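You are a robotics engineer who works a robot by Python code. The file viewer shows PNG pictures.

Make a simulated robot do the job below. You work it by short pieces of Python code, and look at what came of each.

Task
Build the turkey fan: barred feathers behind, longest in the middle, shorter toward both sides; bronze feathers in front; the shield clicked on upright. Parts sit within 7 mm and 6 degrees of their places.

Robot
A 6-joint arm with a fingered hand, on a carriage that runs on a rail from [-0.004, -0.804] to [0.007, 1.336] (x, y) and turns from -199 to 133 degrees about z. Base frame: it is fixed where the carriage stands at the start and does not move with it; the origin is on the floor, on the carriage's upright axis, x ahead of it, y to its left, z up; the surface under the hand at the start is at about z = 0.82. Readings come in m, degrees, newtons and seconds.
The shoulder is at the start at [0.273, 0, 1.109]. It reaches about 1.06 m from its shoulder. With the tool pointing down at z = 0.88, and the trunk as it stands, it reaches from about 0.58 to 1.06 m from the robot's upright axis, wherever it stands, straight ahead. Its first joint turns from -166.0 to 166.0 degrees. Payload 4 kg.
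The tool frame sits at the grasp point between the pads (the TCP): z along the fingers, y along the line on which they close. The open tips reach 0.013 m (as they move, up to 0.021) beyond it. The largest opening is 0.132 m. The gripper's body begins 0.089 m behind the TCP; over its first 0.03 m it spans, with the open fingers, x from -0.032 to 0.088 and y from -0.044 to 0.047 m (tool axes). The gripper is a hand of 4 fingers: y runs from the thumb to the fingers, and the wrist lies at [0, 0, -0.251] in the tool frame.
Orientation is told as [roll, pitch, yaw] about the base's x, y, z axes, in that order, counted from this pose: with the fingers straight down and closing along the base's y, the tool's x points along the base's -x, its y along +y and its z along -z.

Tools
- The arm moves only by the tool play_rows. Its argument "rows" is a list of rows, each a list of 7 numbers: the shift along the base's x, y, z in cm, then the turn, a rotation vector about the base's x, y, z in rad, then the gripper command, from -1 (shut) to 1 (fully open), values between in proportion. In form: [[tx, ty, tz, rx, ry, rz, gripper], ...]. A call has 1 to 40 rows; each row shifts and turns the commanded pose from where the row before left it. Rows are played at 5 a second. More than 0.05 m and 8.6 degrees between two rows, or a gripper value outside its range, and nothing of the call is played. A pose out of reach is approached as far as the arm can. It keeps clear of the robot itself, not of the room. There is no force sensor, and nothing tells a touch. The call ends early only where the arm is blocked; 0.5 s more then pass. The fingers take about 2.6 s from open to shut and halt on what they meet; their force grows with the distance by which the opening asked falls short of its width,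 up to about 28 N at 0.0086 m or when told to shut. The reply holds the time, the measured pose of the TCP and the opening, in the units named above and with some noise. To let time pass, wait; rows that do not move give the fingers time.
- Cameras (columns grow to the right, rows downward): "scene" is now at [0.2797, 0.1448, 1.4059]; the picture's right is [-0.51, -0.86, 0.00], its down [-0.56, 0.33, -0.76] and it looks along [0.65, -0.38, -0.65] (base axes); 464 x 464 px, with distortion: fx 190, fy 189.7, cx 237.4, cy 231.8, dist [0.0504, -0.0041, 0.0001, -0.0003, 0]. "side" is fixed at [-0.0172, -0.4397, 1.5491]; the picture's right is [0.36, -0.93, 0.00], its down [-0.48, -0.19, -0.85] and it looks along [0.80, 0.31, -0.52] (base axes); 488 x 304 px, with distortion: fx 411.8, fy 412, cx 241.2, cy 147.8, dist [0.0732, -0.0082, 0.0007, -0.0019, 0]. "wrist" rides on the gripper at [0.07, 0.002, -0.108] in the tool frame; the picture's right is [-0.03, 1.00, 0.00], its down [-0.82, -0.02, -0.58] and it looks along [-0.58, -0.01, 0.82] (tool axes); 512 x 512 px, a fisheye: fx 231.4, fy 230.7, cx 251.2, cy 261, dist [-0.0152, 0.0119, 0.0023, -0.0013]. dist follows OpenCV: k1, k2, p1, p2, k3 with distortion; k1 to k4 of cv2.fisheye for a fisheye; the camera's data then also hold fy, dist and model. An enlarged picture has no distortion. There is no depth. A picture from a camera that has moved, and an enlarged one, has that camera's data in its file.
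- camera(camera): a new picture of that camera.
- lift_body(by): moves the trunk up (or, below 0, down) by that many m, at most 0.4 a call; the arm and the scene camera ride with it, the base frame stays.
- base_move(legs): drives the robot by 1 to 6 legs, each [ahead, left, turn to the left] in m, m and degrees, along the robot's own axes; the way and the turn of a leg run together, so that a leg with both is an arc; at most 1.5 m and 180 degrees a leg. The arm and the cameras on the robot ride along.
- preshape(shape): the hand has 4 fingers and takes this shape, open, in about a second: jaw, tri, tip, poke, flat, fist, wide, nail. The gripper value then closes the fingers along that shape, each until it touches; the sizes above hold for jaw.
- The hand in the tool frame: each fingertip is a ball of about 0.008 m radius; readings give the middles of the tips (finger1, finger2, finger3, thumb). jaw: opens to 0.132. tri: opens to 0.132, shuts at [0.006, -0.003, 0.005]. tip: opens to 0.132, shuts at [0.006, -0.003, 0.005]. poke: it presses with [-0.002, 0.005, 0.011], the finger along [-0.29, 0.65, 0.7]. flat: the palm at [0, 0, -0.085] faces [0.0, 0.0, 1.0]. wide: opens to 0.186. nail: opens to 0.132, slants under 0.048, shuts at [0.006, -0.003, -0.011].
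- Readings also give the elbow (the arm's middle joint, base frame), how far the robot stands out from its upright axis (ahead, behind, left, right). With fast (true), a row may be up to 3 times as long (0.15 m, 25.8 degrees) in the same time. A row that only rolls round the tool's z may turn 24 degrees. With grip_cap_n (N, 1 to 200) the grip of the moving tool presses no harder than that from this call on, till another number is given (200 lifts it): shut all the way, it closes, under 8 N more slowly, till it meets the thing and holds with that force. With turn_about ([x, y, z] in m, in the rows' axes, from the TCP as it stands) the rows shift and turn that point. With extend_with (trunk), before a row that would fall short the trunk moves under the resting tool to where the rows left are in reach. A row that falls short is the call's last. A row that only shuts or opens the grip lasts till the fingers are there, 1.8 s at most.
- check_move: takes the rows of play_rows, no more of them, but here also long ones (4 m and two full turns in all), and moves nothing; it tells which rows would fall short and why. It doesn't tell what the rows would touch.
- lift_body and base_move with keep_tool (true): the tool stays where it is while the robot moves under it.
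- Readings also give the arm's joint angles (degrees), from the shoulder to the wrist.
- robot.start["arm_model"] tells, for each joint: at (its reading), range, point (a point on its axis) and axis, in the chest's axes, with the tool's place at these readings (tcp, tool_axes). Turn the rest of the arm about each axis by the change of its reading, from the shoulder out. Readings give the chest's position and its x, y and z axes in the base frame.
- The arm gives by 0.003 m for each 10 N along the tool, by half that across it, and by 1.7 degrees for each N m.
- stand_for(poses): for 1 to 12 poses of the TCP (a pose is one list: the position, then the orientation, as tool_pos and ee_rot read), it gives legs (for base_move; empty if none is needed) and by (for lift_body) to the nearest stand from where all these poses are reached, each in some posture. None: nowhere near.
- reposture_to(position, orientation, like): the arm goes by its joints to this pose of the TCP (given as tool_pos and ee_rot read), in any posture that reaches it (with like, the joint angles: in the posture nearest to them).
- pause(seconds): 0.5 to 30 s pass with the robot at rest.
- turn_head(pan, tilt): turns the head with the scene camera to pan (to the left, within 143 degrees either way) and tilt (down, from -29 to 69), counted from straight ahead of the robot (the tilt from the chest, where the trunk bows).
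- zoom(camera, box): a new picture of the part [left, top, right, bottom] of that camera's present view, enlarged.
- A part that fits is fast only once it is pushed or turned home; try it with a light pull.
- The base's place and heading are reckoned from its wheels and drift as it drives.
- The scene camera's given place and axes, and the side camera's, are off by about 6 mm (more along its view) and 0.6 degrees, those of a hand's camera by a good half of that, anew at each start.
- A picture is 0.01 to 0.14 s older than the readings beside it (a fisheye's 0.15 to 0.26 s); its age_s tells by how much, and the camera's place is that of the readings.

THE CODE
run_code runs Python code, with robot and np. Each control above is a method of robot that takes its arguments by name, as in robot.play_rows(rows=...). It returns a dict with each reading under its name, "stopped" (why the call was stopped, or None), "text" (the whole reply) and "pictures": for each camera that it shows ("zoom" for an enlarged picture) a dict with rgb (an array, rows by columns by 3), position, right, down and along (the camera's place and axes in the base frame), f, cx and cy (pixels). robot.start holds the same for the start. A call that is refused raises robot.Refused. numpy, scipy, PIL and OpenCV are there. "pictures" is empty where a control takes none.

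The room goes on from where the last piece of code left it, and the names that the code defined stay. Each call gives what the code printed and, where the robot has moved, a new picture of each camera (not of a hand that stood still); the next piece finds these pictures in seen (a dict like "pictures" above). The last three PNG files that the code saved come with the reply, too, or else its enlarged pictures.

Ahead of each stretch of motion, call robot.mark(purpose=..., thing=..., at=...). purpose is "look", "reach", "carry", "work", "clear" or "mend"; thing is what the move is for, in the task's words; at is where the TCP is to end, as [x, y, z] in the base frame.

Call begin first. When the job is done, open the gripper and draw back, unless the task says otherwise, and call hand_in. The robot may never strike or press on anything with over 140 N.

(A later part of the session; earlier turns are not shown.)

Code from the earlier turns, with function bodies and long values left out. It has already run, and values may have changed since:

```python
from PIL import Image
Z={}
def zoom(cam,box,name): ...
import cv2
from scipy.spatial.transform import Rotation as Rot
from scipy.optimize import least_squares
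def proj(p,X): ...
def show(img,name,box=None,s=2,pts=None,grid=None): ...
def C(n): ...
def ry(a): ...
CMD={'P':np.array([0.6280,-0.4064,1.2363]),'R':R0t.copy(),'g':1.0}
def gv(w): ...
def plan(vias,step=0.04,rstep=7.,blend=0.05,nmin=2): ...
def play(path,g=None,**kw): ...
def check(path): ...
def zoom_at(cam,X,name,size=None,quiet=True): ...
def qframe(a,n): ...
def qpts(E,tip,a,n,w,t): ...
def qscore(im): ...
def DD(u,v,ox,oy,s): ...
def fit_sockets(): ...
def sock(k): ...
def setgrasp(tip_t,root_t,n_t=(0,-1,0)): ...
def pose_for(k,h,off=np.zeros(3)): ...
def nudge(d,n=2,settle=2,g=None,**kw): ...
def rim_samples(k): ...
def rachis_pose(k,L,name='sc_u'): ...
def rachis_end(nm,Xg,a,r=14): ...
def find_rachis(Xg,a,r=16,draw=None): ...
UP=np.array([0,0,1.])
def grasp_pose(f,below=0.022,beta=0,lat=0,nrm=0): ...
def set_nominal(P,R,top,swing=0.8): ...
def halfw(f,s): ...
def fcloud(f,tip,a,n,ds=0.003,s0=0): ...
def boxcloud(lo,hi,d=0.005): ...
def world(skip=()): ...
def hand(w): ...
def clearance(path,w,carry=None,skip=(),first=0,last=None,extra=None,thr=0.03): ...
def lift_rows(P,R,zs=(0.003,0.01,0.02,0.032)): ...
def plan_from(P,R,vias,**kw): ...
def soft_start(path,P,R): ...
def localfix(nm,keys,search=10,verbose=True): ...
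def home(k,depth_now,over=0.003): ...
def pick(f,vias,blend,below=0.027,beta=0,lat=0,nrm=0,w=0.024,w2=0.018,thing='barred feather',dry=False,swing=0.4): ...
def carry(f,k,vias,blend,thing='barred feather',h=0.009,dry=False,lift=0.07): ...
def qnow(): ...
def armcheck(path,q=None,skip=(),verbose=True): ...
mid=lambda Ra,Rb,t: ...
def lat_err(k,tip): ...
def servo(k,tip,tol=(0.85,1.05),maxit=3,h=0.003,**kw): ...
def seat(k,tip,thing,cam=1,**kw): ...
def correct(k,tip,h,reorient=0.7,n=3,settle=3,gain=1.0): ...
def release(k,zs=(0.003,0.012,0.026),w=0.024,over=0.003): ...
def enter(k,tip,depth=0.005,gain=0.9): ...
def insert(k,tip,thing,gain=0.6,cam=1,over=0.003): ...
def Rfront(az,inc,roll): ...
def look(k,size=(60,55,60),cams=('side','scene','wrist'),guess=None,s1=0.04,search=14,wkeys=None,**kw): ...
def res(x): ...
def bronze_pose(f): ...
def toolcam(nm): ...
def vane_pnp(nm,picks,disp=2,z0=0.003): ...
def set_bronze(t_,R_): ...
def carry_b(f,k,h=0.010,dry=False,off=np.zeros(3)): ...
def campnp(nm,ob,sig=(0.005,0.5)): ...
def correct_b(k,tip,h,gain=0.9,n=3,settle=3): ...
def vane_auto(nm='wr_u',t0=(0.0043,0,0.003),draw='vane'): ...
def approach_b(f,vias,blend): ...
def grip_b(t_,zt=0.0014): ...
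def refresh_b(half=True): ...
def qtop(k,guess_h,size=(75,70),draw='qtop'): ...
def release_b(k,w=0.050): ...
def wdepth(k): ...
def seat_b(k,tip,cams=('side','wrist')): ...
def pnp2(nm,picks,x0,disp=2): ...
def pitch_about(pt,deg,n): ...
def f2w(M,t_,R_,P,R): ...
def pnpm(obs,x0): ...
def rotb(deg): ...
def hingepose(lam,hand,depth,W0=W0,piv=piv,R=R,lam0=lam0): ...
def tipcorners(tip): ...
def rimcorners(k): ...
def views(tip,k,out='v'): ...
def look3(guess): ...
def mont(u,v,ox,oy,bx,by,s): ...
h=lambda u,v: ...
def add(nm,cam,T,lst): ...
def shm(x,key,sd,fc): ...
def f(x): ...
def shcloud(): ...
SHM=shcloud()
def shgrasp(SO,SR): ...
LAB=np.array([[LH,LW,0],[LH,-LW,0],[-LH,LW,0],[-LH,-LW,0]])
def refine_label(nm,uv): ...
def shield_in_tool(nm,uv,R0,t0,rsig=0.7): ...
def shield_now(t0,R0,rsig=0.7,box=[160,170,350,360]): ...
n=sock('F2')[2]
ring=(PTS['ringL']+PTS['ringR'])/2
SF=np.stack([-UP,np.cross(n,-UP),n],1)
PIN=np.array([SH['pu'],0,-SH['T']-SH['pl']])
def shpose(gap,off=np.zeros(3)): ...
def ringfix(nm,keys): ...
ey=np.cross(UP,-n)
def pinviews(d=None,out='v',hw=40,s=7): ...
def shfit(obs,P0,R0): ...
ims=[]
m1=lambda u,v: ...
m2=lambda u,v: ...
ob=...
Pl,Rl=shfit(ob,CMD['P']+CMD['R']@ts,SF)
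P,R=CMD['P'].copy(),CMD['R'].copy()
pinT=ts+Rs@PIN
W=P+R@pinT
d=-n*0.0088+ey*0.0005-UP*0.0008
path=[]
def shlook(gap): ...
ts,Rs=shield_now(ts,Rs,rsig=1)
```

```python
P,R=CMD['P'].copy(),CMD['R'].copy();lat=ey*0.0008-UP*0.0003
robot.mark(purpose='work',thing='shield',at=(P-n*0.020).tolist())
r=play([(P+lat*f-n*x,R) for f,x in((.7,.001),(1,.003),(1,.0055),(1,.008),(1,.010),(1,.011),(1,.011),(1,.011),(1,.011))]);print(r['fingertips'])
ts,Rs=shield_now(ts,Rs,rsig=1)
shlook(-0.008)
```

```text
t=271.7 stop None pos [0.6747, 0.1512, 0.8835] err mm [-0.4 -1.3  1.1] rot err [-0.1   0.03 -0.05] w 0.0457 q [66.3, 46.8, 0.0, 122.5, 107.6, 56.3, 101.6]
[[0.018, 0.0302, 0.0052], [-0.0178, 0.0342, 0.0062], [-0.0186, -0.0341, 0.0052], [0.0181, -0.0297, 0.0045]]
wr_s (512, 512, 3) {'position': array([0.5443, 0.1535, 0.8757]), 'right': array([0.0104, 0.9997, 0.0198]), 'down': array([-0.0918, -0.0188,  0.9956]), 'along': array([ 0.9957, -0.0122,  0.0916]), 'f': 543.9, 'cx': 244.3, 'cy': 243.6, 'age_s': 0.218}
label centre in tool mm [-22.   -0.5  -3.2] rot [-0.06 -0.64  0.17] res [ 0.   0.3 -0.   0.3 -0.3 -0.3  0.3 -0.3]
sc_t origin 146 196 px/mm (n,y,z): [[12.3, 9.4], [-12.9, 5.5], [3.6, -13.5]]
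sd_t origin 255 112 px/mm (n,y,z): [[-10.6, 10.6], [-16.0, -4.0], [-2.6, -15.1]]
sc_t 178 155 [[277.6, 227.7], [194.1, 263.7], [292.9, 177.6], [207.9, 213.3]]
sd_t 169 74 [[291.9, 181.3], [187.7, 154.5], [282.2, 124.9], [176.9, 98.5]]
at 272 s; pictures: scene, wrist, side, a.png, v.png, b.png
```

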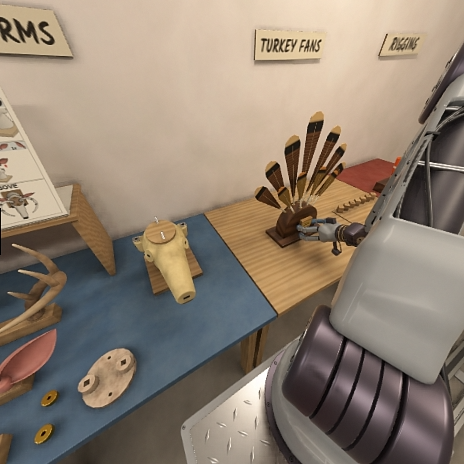

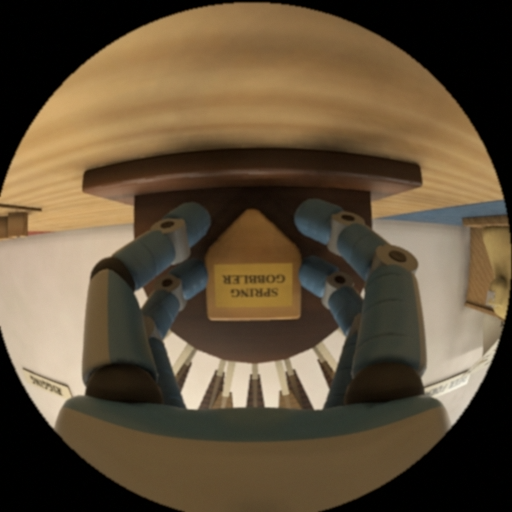

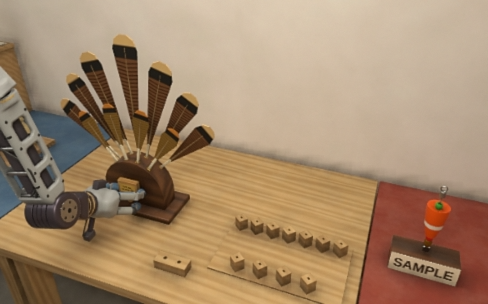

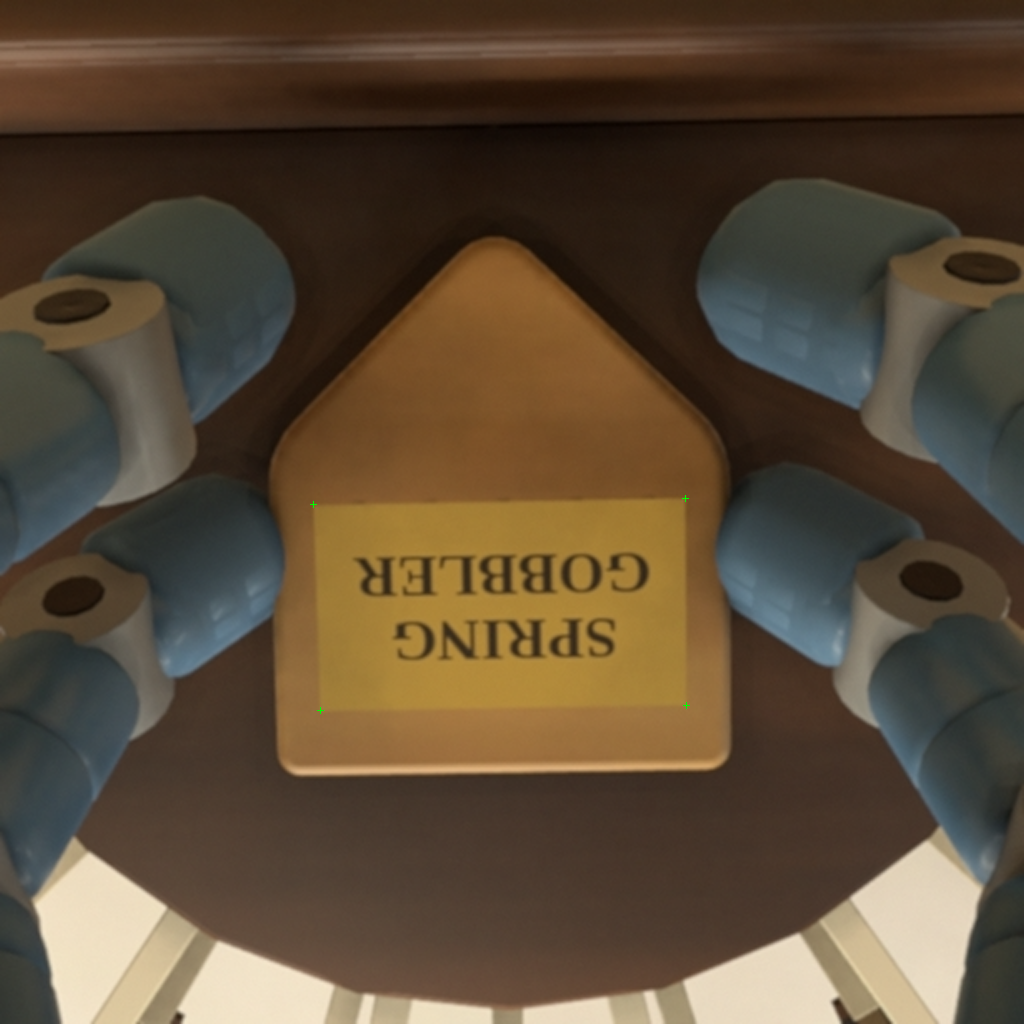

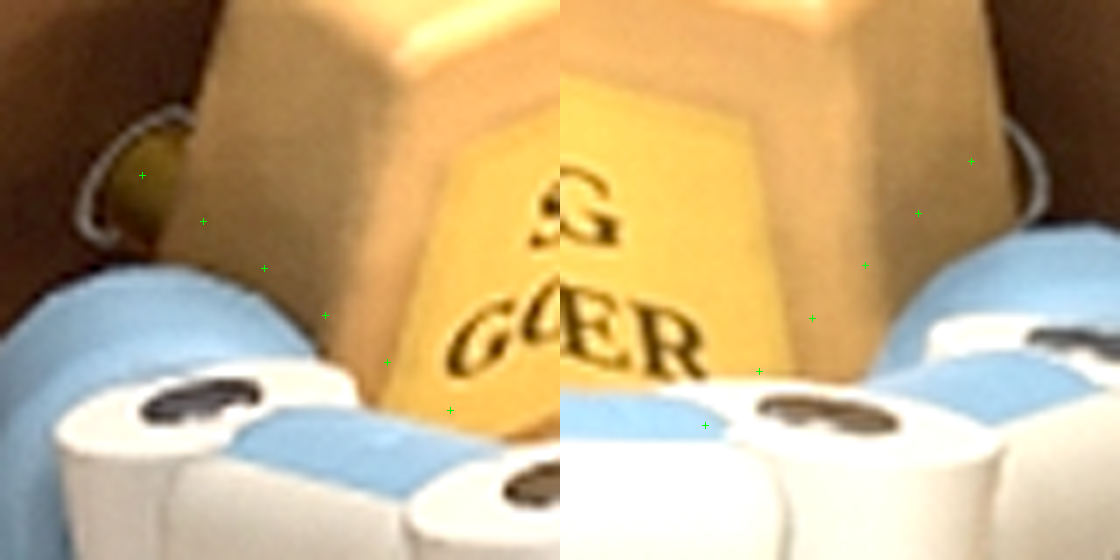

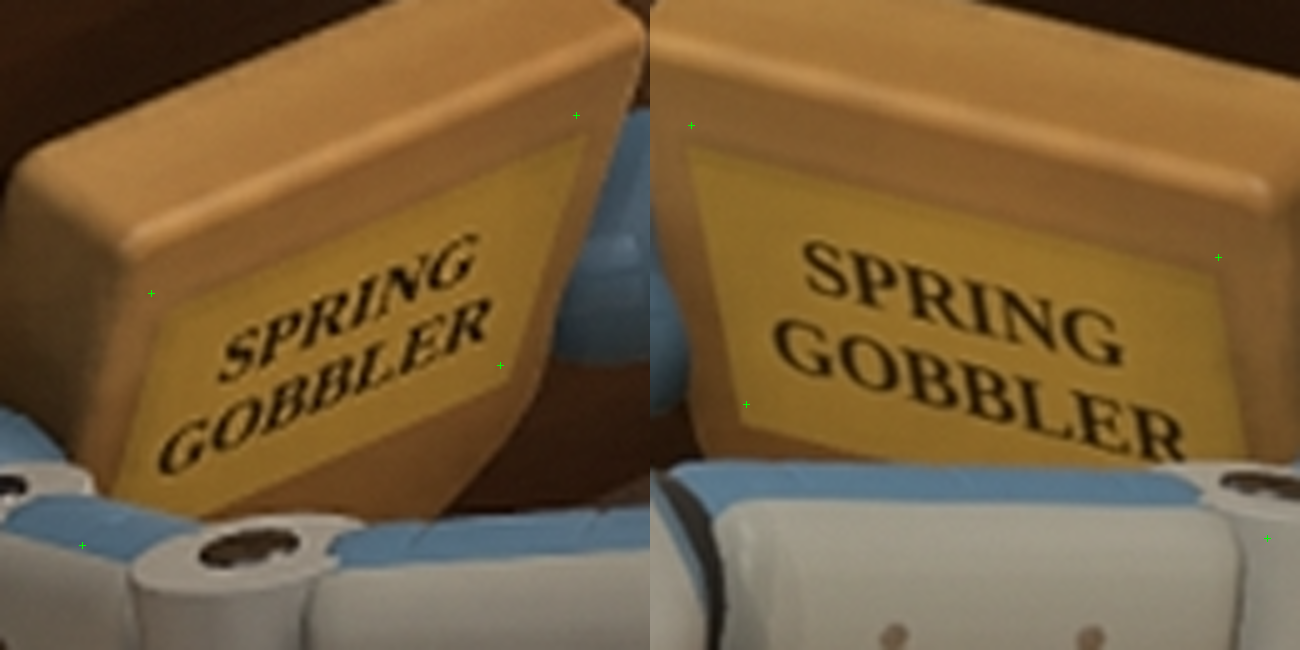

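```python
P,R=CMD['P'].copy(),CMD['R'].copy();lat=UP*0.0006+ey*0.0002;Pflush=P+lat-n*0.0099
r=play([(P+lat*f-n*x,R) for f,x in((.5,.0012),(1,.0035),(1,.006),(1,.0085),(1,.0105),(1,.012),(1,.0132),(1,.014),(1,.014),(1,.014),(1,.014))]);print(r['fingertips'])
ts2,Rs2=shield_now(ts,Rs,rsig=1)
shlook(-0.017)
localfix('sc_t',['F0','F1','B0'],search=4)
```

```text
t=274.0 stop None pos [0.6846, 0.1526, 0.8835] err mm [-4.5 -0.   0.5] rot err [ 0.05  0.33 -0.19] w 0.0455 q [65.0, 46.7, 0.0, 122.1, 108.8, 55.6, 102.3]
[[0.018, 0.0302, 0.0052], [-0.0178, 0.0334, 0.0048], [-0.0186, -0.0341, 0.0052], [0.0181, -0.0297, 0.0045]]
wr_s (512, 512, 3) {'position': array([0.5557, 0.1549, 0.8759]), 'right': array([0.0167, 0.9996, 0.0227]), 'down': array([-0.0903, -0.0211,  0.9957]), 'along': array([ 0.9958, -0.0187,  0.0899]), 'f': 543.9, 'cx': 244.3, 'cy': 243.6, 'age_s': 0.227}
label centre in tool mm [-21.7  -0.5  -3.5] rot [ 0.05  0.01 -0.28] res [ 0.2  0.3 -0.   0.1 -0.4 -0.2  0.2 -0.2]
sc_t origin 146 196 px/mm (n,y,z): [[12.3, 9.4], [-12.9, 5.5], [3.6, -13.5]]
sd_t origin 255 112 px/mm (n,y,z): [[-10.6, 10.6], [-16.0, -4.0], [-2.6, -15.1]]
sc_t 161 143 [[261.2, 216.1], [178.0, 251.5], [276.0, 166.1], [191.3, 201.3]]
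sd_t 183 61 [[305.6, 167.5], [201.9, 141.1], [296.2, 111.3], [191.3, 85.3]]
sc_t rims 3 shift [ 0.65 -0.15] score 31 |
at 274 s; pictures: scene, wrist, side, a.png, v.png, b.png
```

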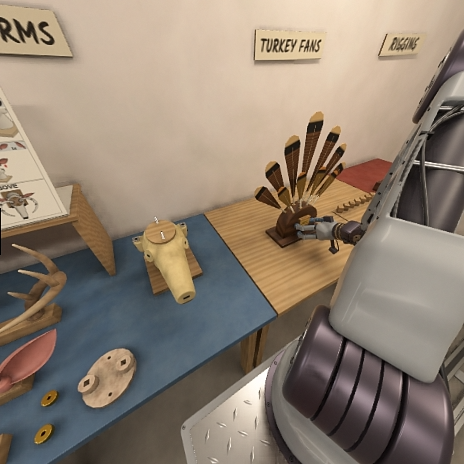

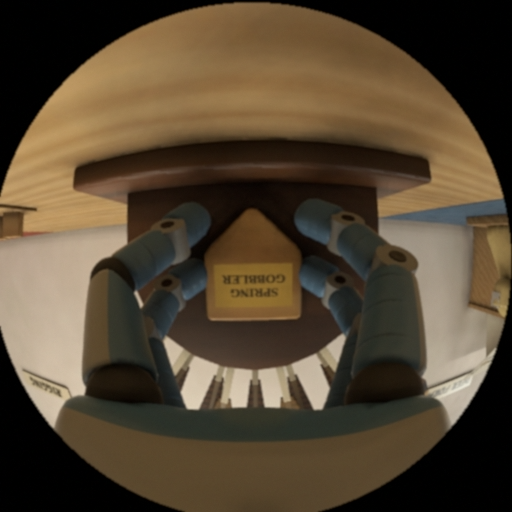

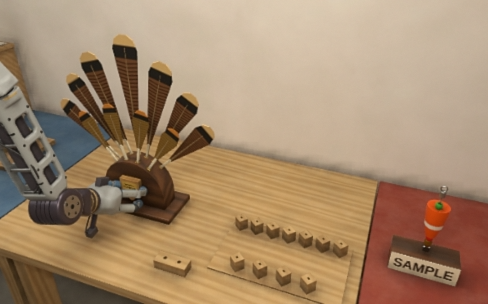

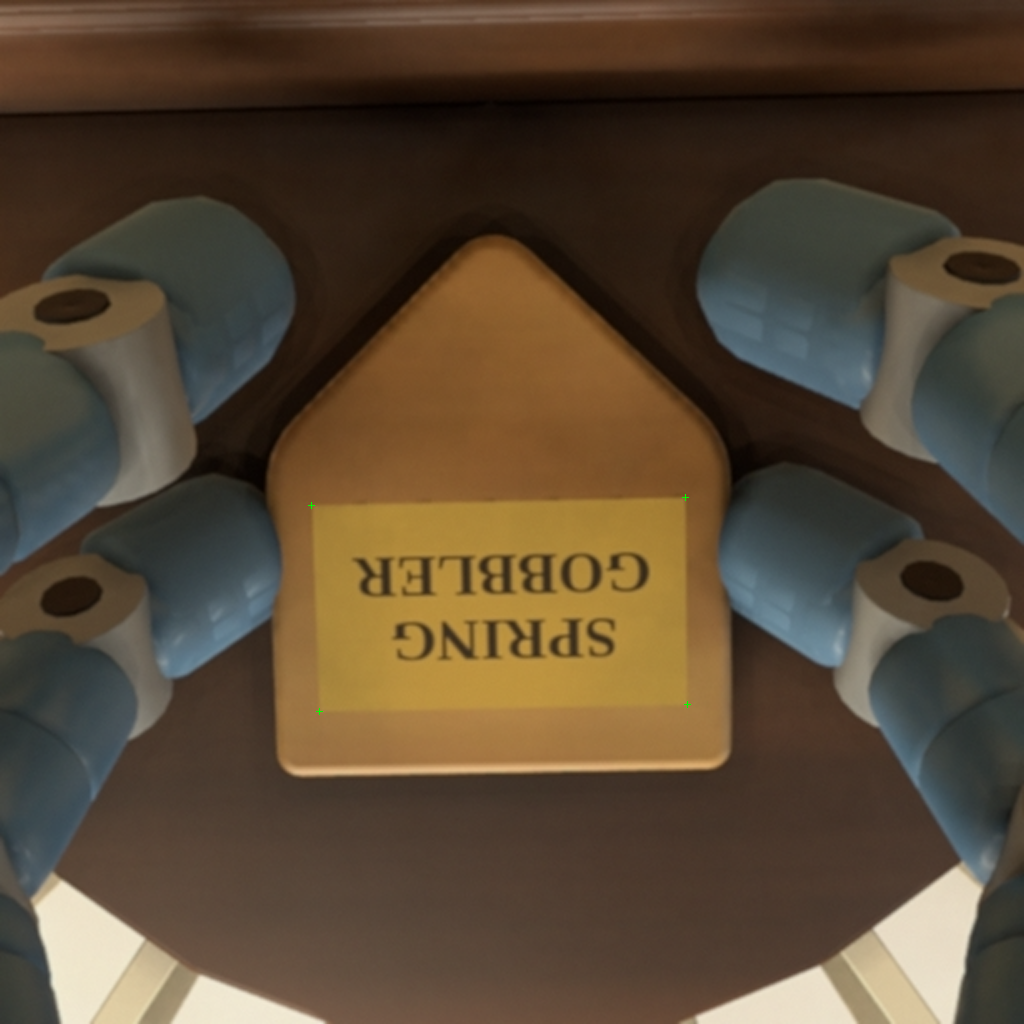

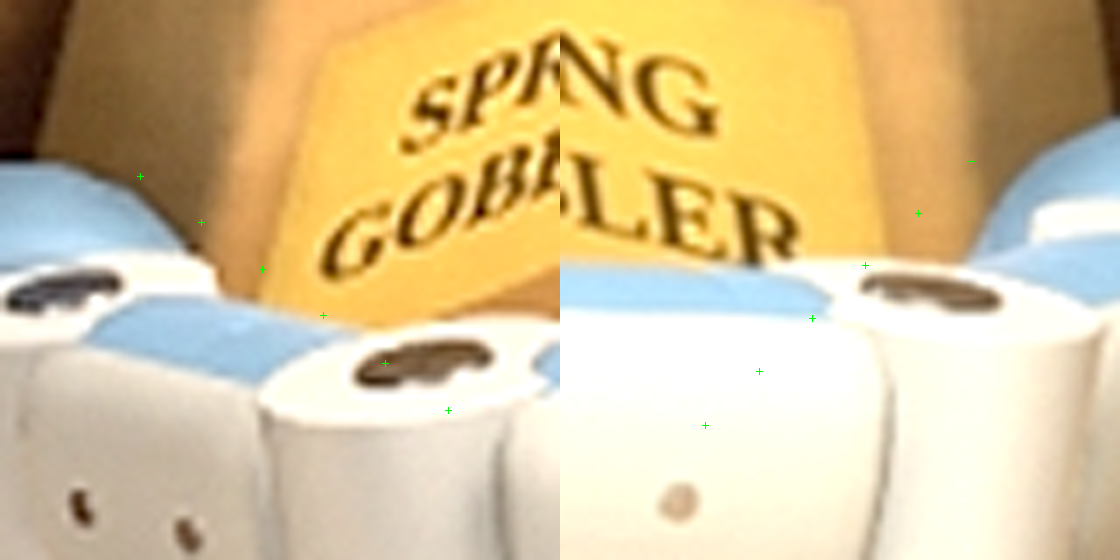

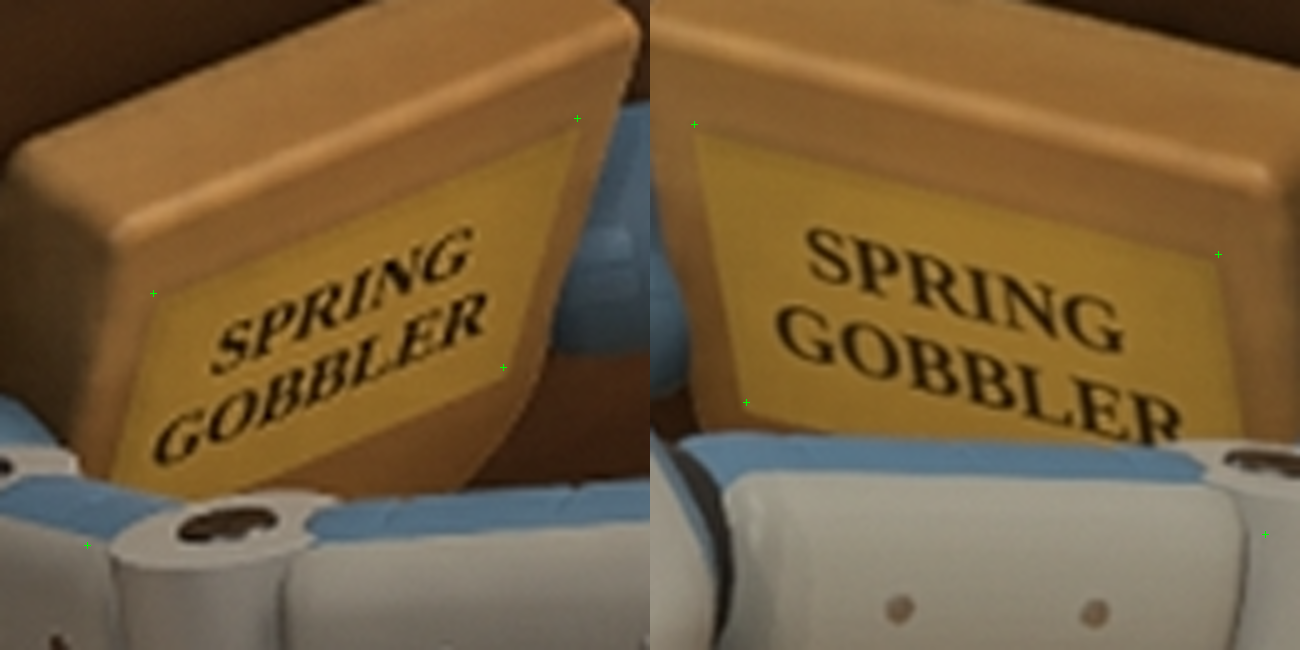

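```python
Z['sc_flush'],Z['sd_flush']=Z['sc_t'],Z['sd_t']
P,R=CMD['P'].copy(),CMD['R'].copy()
robot.mark(purpose='work',thing='shield',at=(P+n*0.007).tolist())
r=play([(P+n*x,R) for x in(.0015,.0035,.0055,.007,.007,.007,.007)]);print(r['fingertips'])
ts2,Rs2=shield_now(ts,Rs,rsig=1)
shlook(-0.017)
def labshift(nm,ref):
    L=ring-n*0.017-SF@PIN+LAB@SF.T;q=proj(C(nm),L);u,v=q.mean(0).astype(int)
    A=cv2.cvtColor(Z[ref]['rgb'],cv2.COLOR_RGB2GRAY).astype(np.float32);B=cv2.cvtColor(Z[nm]['rgb'],cv2.COLOR_RGB2GRAY).astype(np.float32)
    T=cv2.resize(A[v-25:v+15,u-30:u+30],None,fx=5,fy=5,interpolation=cv2.INTER_CUBIC);S_=cv2.resize(B[v-40:v+30,u-45:u+45],None,fx=5,fy=5,interpolation=cv2.INTER_CUBIC)
    m=cv2.matchTemplate(S_,T,cv2.TM_CCOEFF_NORMED);j=np.unravel_index(m.argmax(),m.shape);print(nm,'label moved px',(j[1]-75)/5,(j[0]-75)/5,'score %.2f'%m.max(),'1 mm out =',(proj(C(nm),L[0]+n*.001)-q[0]).round(2))
labshift('sc_t','sc_flush');labshift('sd_t','sd_flush')
```

```text
t=275.5 stop None pos [0.6822, 0.1517, 0.8835] err mm [ 0.1 -1.   0.5] rot err [-0.    0.23  0.02] w 0.0453 q [65.1, 46.7, 0.0, 122.0, 108.5, 55.7, 102.2]
[[0.018, 0.0302, 0.0052], [-0.0178, 0.0343, 0.0067], [-0.0186, -0.0341, 0.0052], [0.0181, -0.0297, 0.0045]]
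wr_s (512, 512, 3) {'position': array([0.5551, 0.155 , 0.8774]), 'right': array([0.0134, 0.9997, 0.0207]), 'down': array([-0.0894, -0.0194,  0.9958]), 'along': array([ 0.9959, -0.0152,  0.0891]), 'f': 543.9, 'cx': 244.3, 'cy': 243.6, 'age_s': 0.234}
label centre in tool mm [-22.   -0.5  -2.9] rot [ 0.    0.12 -0.19] res [ 0.2  0.3 -0.1  0.2 -0.4 -0.2  0.4 -0.2]
sc_t origin 145 196 px/mm (n,y,z): [[12.3, 9.4], [-12.9, 5.5], [3.6, -13.5]]
sd_t origin 255 112 px/mm (n,y,z): [[-10.6, 10.6], [-16.0, -4.0], [-2.6, -15.1]]
sc_t 161 143 [[260.6, 216.0], [177.4, 251.5], [275.4, 166.1], [190.7, 201.2]]
sd_t 183 61 [[305.6, 167.5], [201.9, 141.1], [296.2, 111.3], [191.3, 85.3]]
sc_t label moved px -0.8 0.0 score 0.98 1 mm out = [[1.78 1.29]]
sd_t label moved px 0.0 0.0 score 1.00 1 mm out = [[-1.51  1.52]]
at 276 s; pictures: scene, wrist, side, a.png, v.png, b.png
```

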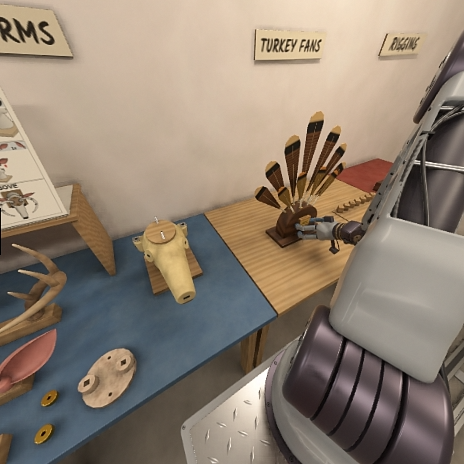

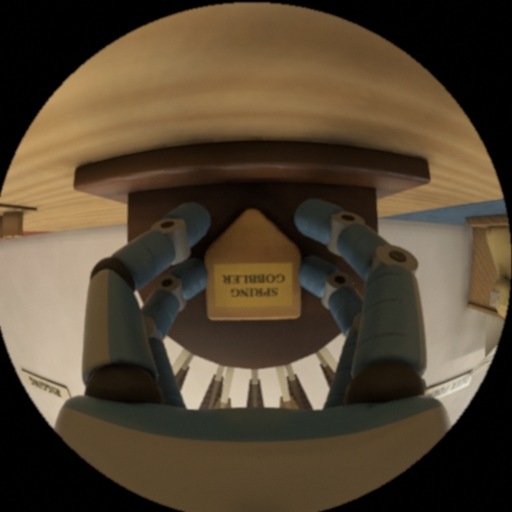

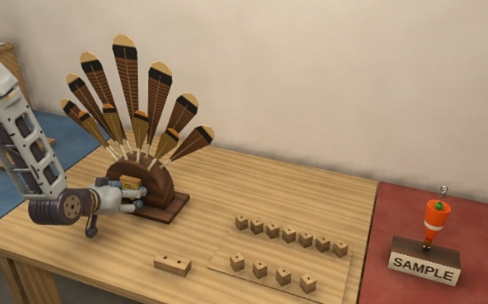

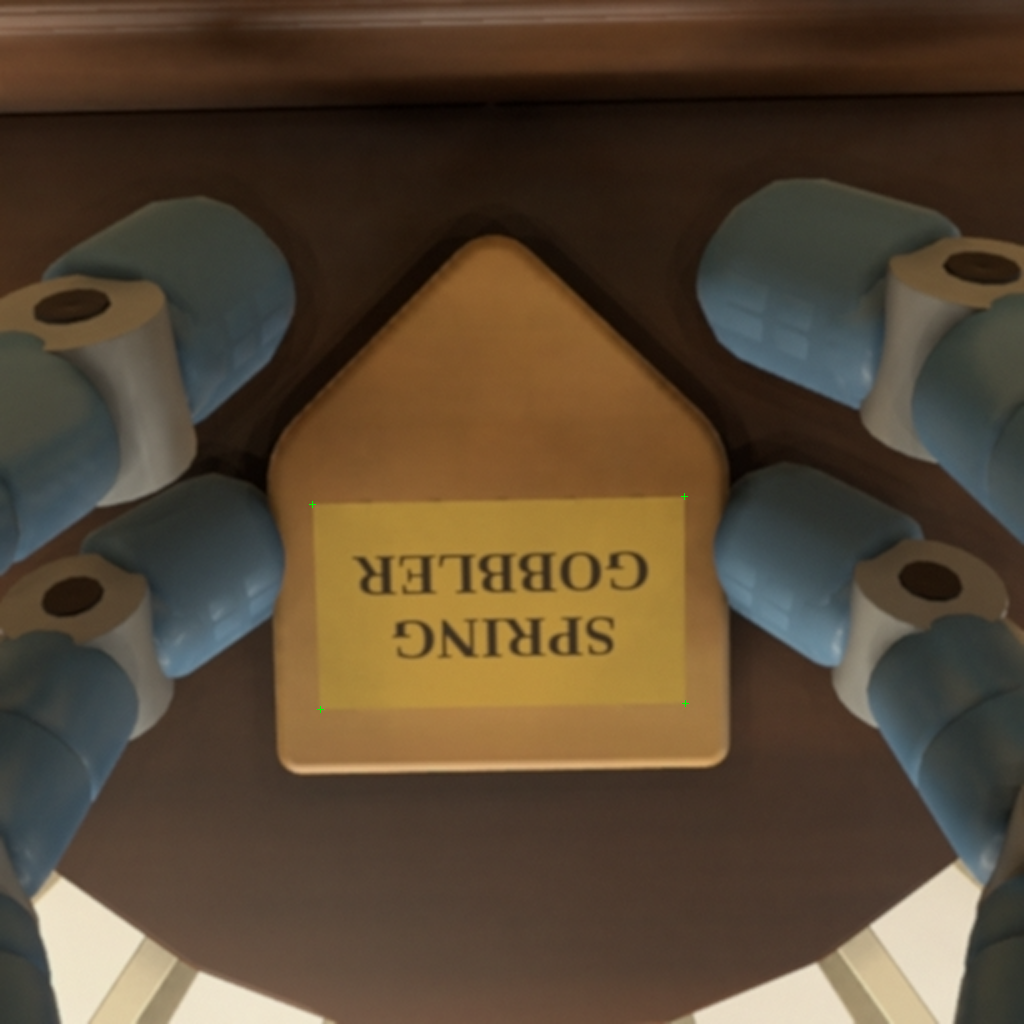

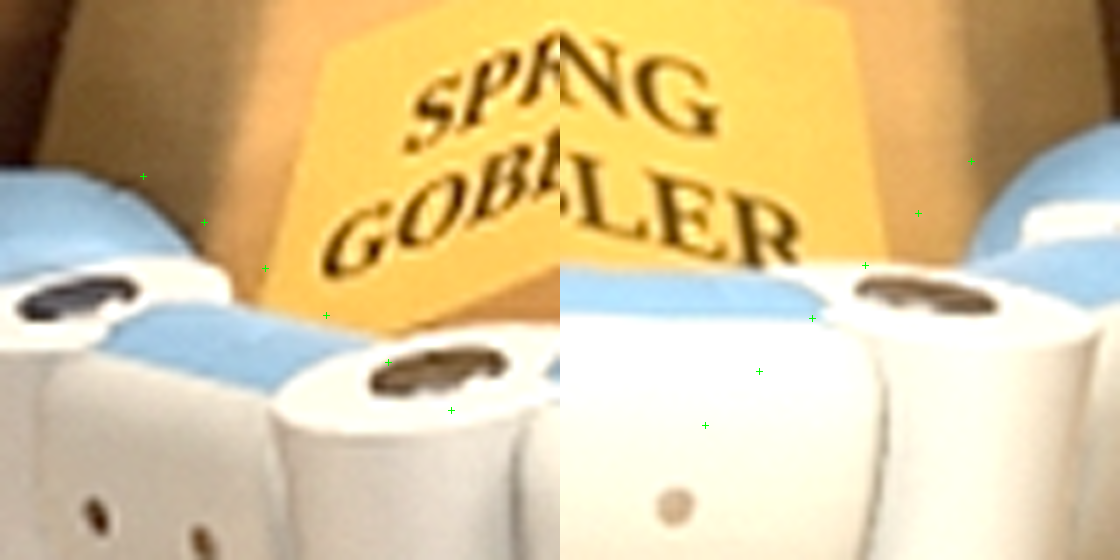

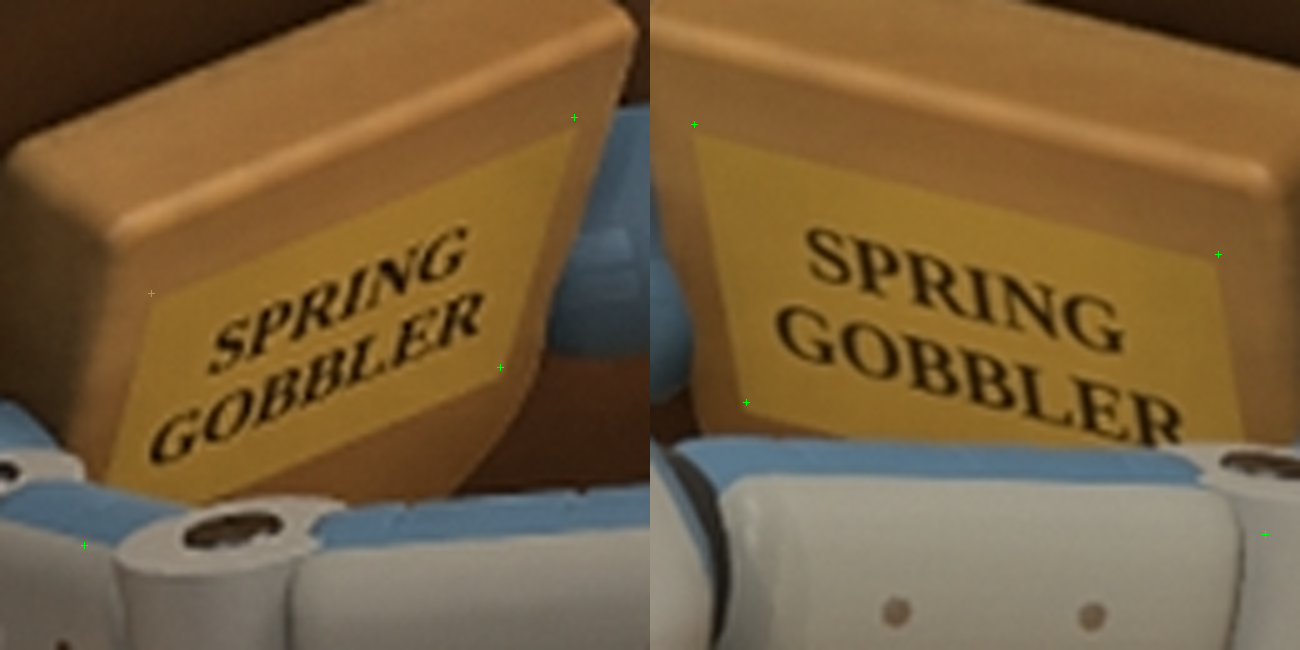

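```python
P,R=CMD['P'].copy(),CMD['R'].copy()
r=play([(P+n*x,R) for x in(.0012,.0025,.0025,.0025,.0025)]);print(r['fingertips'])
ts2,Rs2=shield_now(ts,Rs,rsig=1)
shlook(-0.017)
labshift('sc_t','sc_flush');labshift('sd_t','sd_flush')
```

```text
t=276.6 stop None pos [0.6817, 0.1519, 0.8836] err mm [ 2.1 -0.8  0.6] rot err [-0.1   0.43 -0.05] w 0.0453 q [65.2, 46.7, 0.0, 122.1, 108.5, 55.7, 102.2]
[[0.018, 0.0302, 0.0052], [-0.0181, 0.0334, 0.0065], [-0.0178, -0.0337, 0.006], [0.0181, -0.0297, 0.0045]]
wr_s (512, 512, 3) {'position': array([0.5546, 0.1551, 0.8776]), 'right': array([0.0133, 0.9997, 0.02  ]), 'down': array([-0.0883, -0.0187,  0.9959]), 'along': array([ 0.996, -0.015,  0.088]), 'f': 543.9, 'cx': 244.3, 'cy': 243.6, 'age_s': 0.238}
label centre in tool mm [-22.2  -0.7  -2.5] rot [-0.01  0.11 -0.08] res [ 0.1  0.2 -0.1  0.2 -0.4 -0.2  0.4 -0.2]
sc_t origin 145 196 px/mm (n,y,z): [[12.3, 9.4], [-12.9, 5.5], [3.6, -13.5]]
sd_t origin 255 112 px/mm (n,y,z): [[-10.6, 10.6], [-16.0, -4.0], [-2.6, -15.1]]
sc_t 161 143 [[260.6, 215.7], [177.4, 251.2], [275.5, 165.7], [190.7, 200.9]]
sd_t 183 61 [[305.6, 167.5], [201.9, 141.1], [296.2, 111.3], [191.3, 85.3]]
sc_t label moved px -0.6 -0.2 score 0.98 1 mm out = [[1.78 1.29]]
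sd_t label moved px 0.0 0.0 score 1.00 1 mm out = [[-1.51  1.52]]
at 277 s; pictures: scene, wrist, side, a.png, v.png, b.png
```

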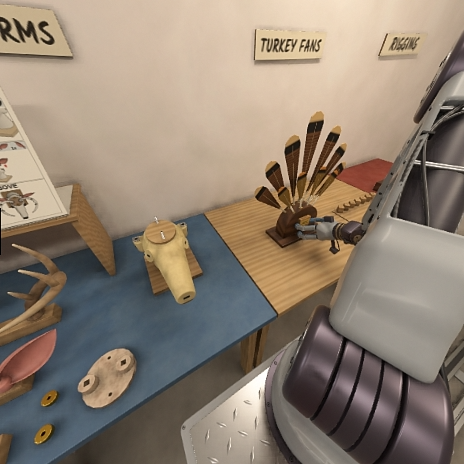

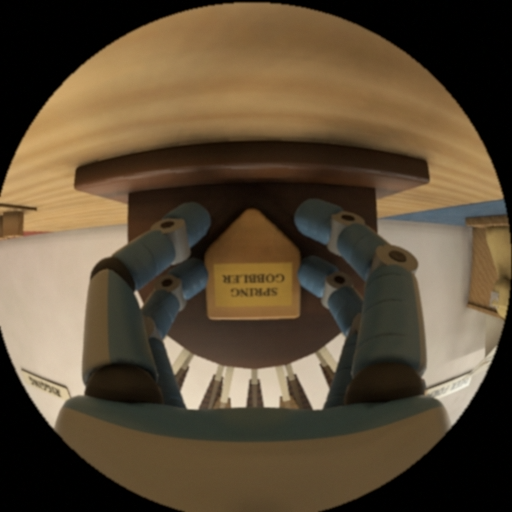

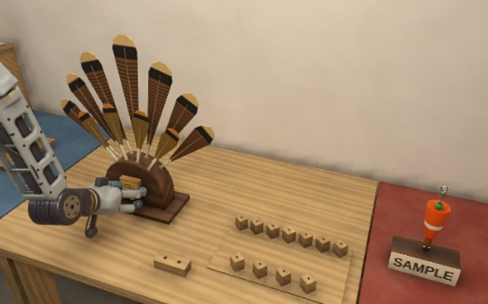

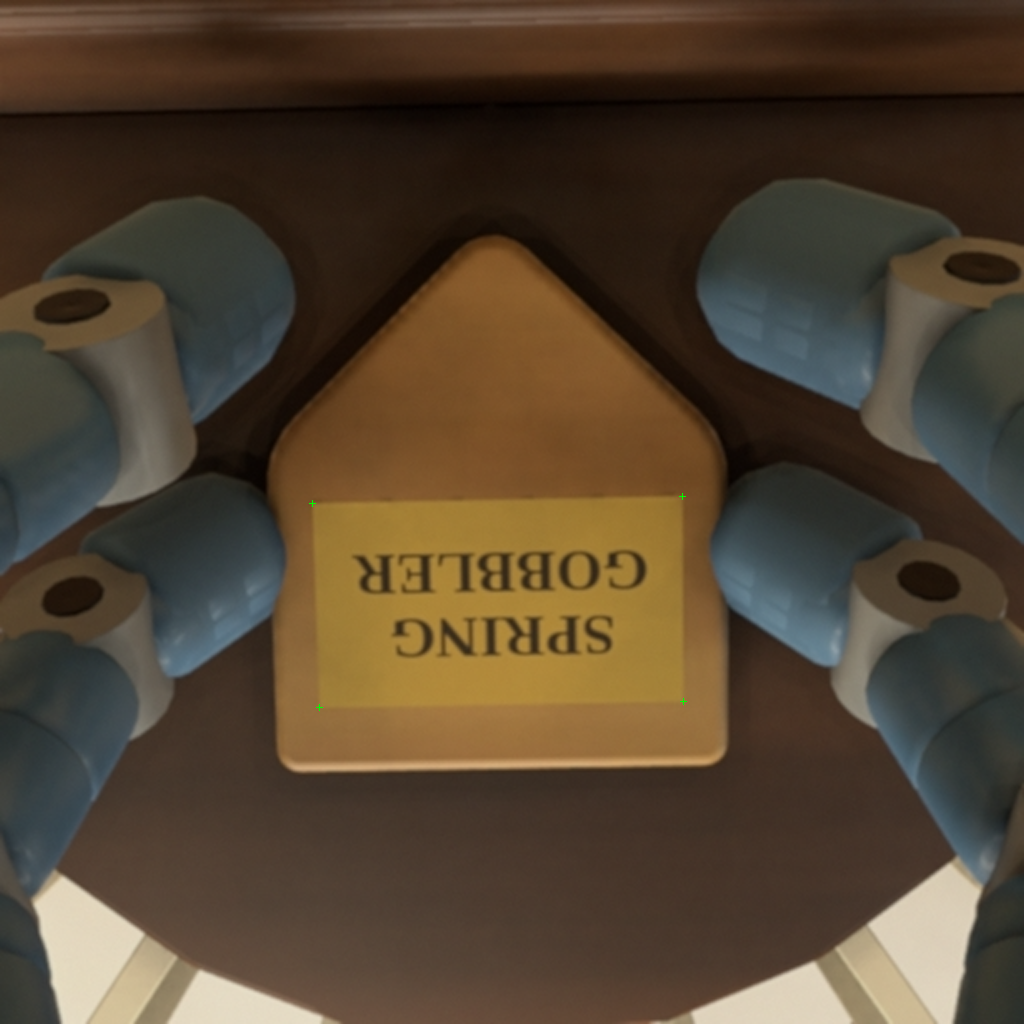

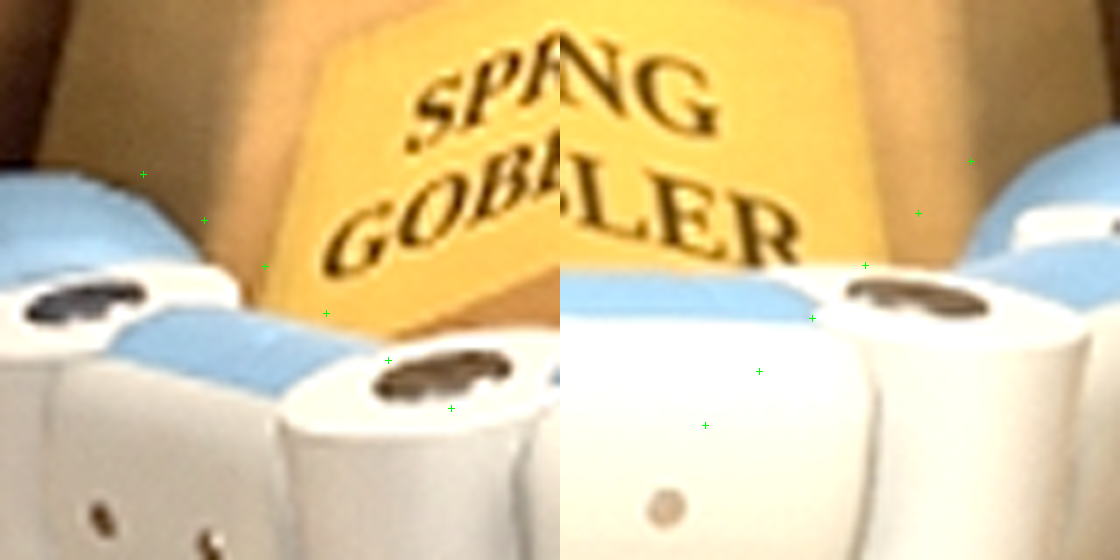

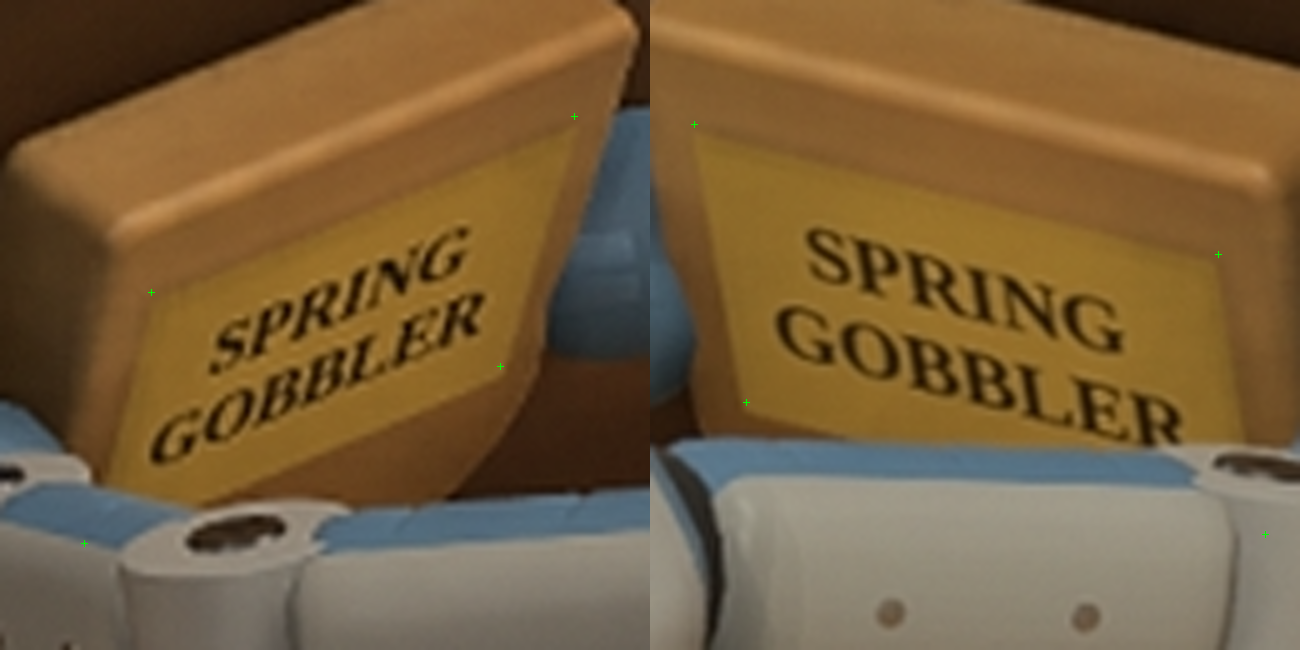

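```python
P,R=CMD['P'].copy(),CMD['R'].copy()
SHIELD=SHM@SF.T+(ring-n*0.017-SF@PIN)
path=plan([(P+n*0.035+UP*0.008,R),(P+n*0.115+UP*0.075,R)],blend=[0.02],step=0.035)
clearance(path,0.08,thr=0.02);armcheck(path);rr=check(path);assert rr['text'].startswith('every row')
robot.mark(purpose='clear',thing='shield',at=path[-1][0].tolist())
r=play([(P,R)],gv(0.075))
r=play(path+[path[-1]],1.0)
zoom_at('scene',np.array([0.735,0.15,1.02]),'sc_f',size=150);zoom_at('side',np.array([0.735,0.15,1.03]),'sd_f',size=330)
zoom('wrist',[96,96,416,416],'wr_f')
show('sc_f','a',s=2);show('sd_f','b',s=2.5);Image.fromarray(cv2.resize(Z['wr_f']['rgb'][::-1,::-1].copy(),None,fx=2,fy=2,interpolation=cv2.INTER_CUBIC)).save('c.png')
```

```text
rows 6 clearances mm {'hand-base': (np.float64(9.1), 0), 'hand-plinth': (np.float64(14.6), 0), 'hand-shield': (np.float64(10.2), 0)}
arm clearance (np.float64(0.124), np.str_('shield'), 0) wall 0.484 table 0.087 limit margin [84. 72. 17. 57. 56. 64.] max step [4. 4. 2. 5. 1. 2.]
every row is in reach
fingertips at the last pose, as now bent (base frame): [[0.56, 0.183, 0.941], [0.578, 0.186, 0.972], [0.578, 0.119, 0.972], [0.56, 0.123, 0.941]]
t=279.3 stop None pos [0.6795, 0.1534, 0.8848] err mm [-0.1  0.7  1.8] rot err [-0.1   0.13  0.05] w 0.0743 q [65.5, 46.6, 0.0, 122.3, 108.2, 56.0, 102.0]
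t=281.0 stop None pos [0.5634, 0.1516, 0.9588] err mm [-1.2 -1.6  0.8] rot err [ 0.24 -0.17 -0.24] w 0.1319 q [80.5, 34.7, 0.0, 130.0, 90.6, 58.9, 108.1]
wr_f (512, 512, 3) {'position': array([0.4347, 0.155 , 0.951 ]), 'right': array([0.0151, 0.9995, 0.026 ]), 'down': array([-0.0996, -0.0244,  0.9947]), 'along': array([ 0.9949, -0.0176,  0.0992]), 'f': 237.1, 'cx': 243.9, 'cy': 268.3, 'age_s': 0.224}
at 281 s; pictures: scene, wrist, side, a.png, b.png, c.png
```

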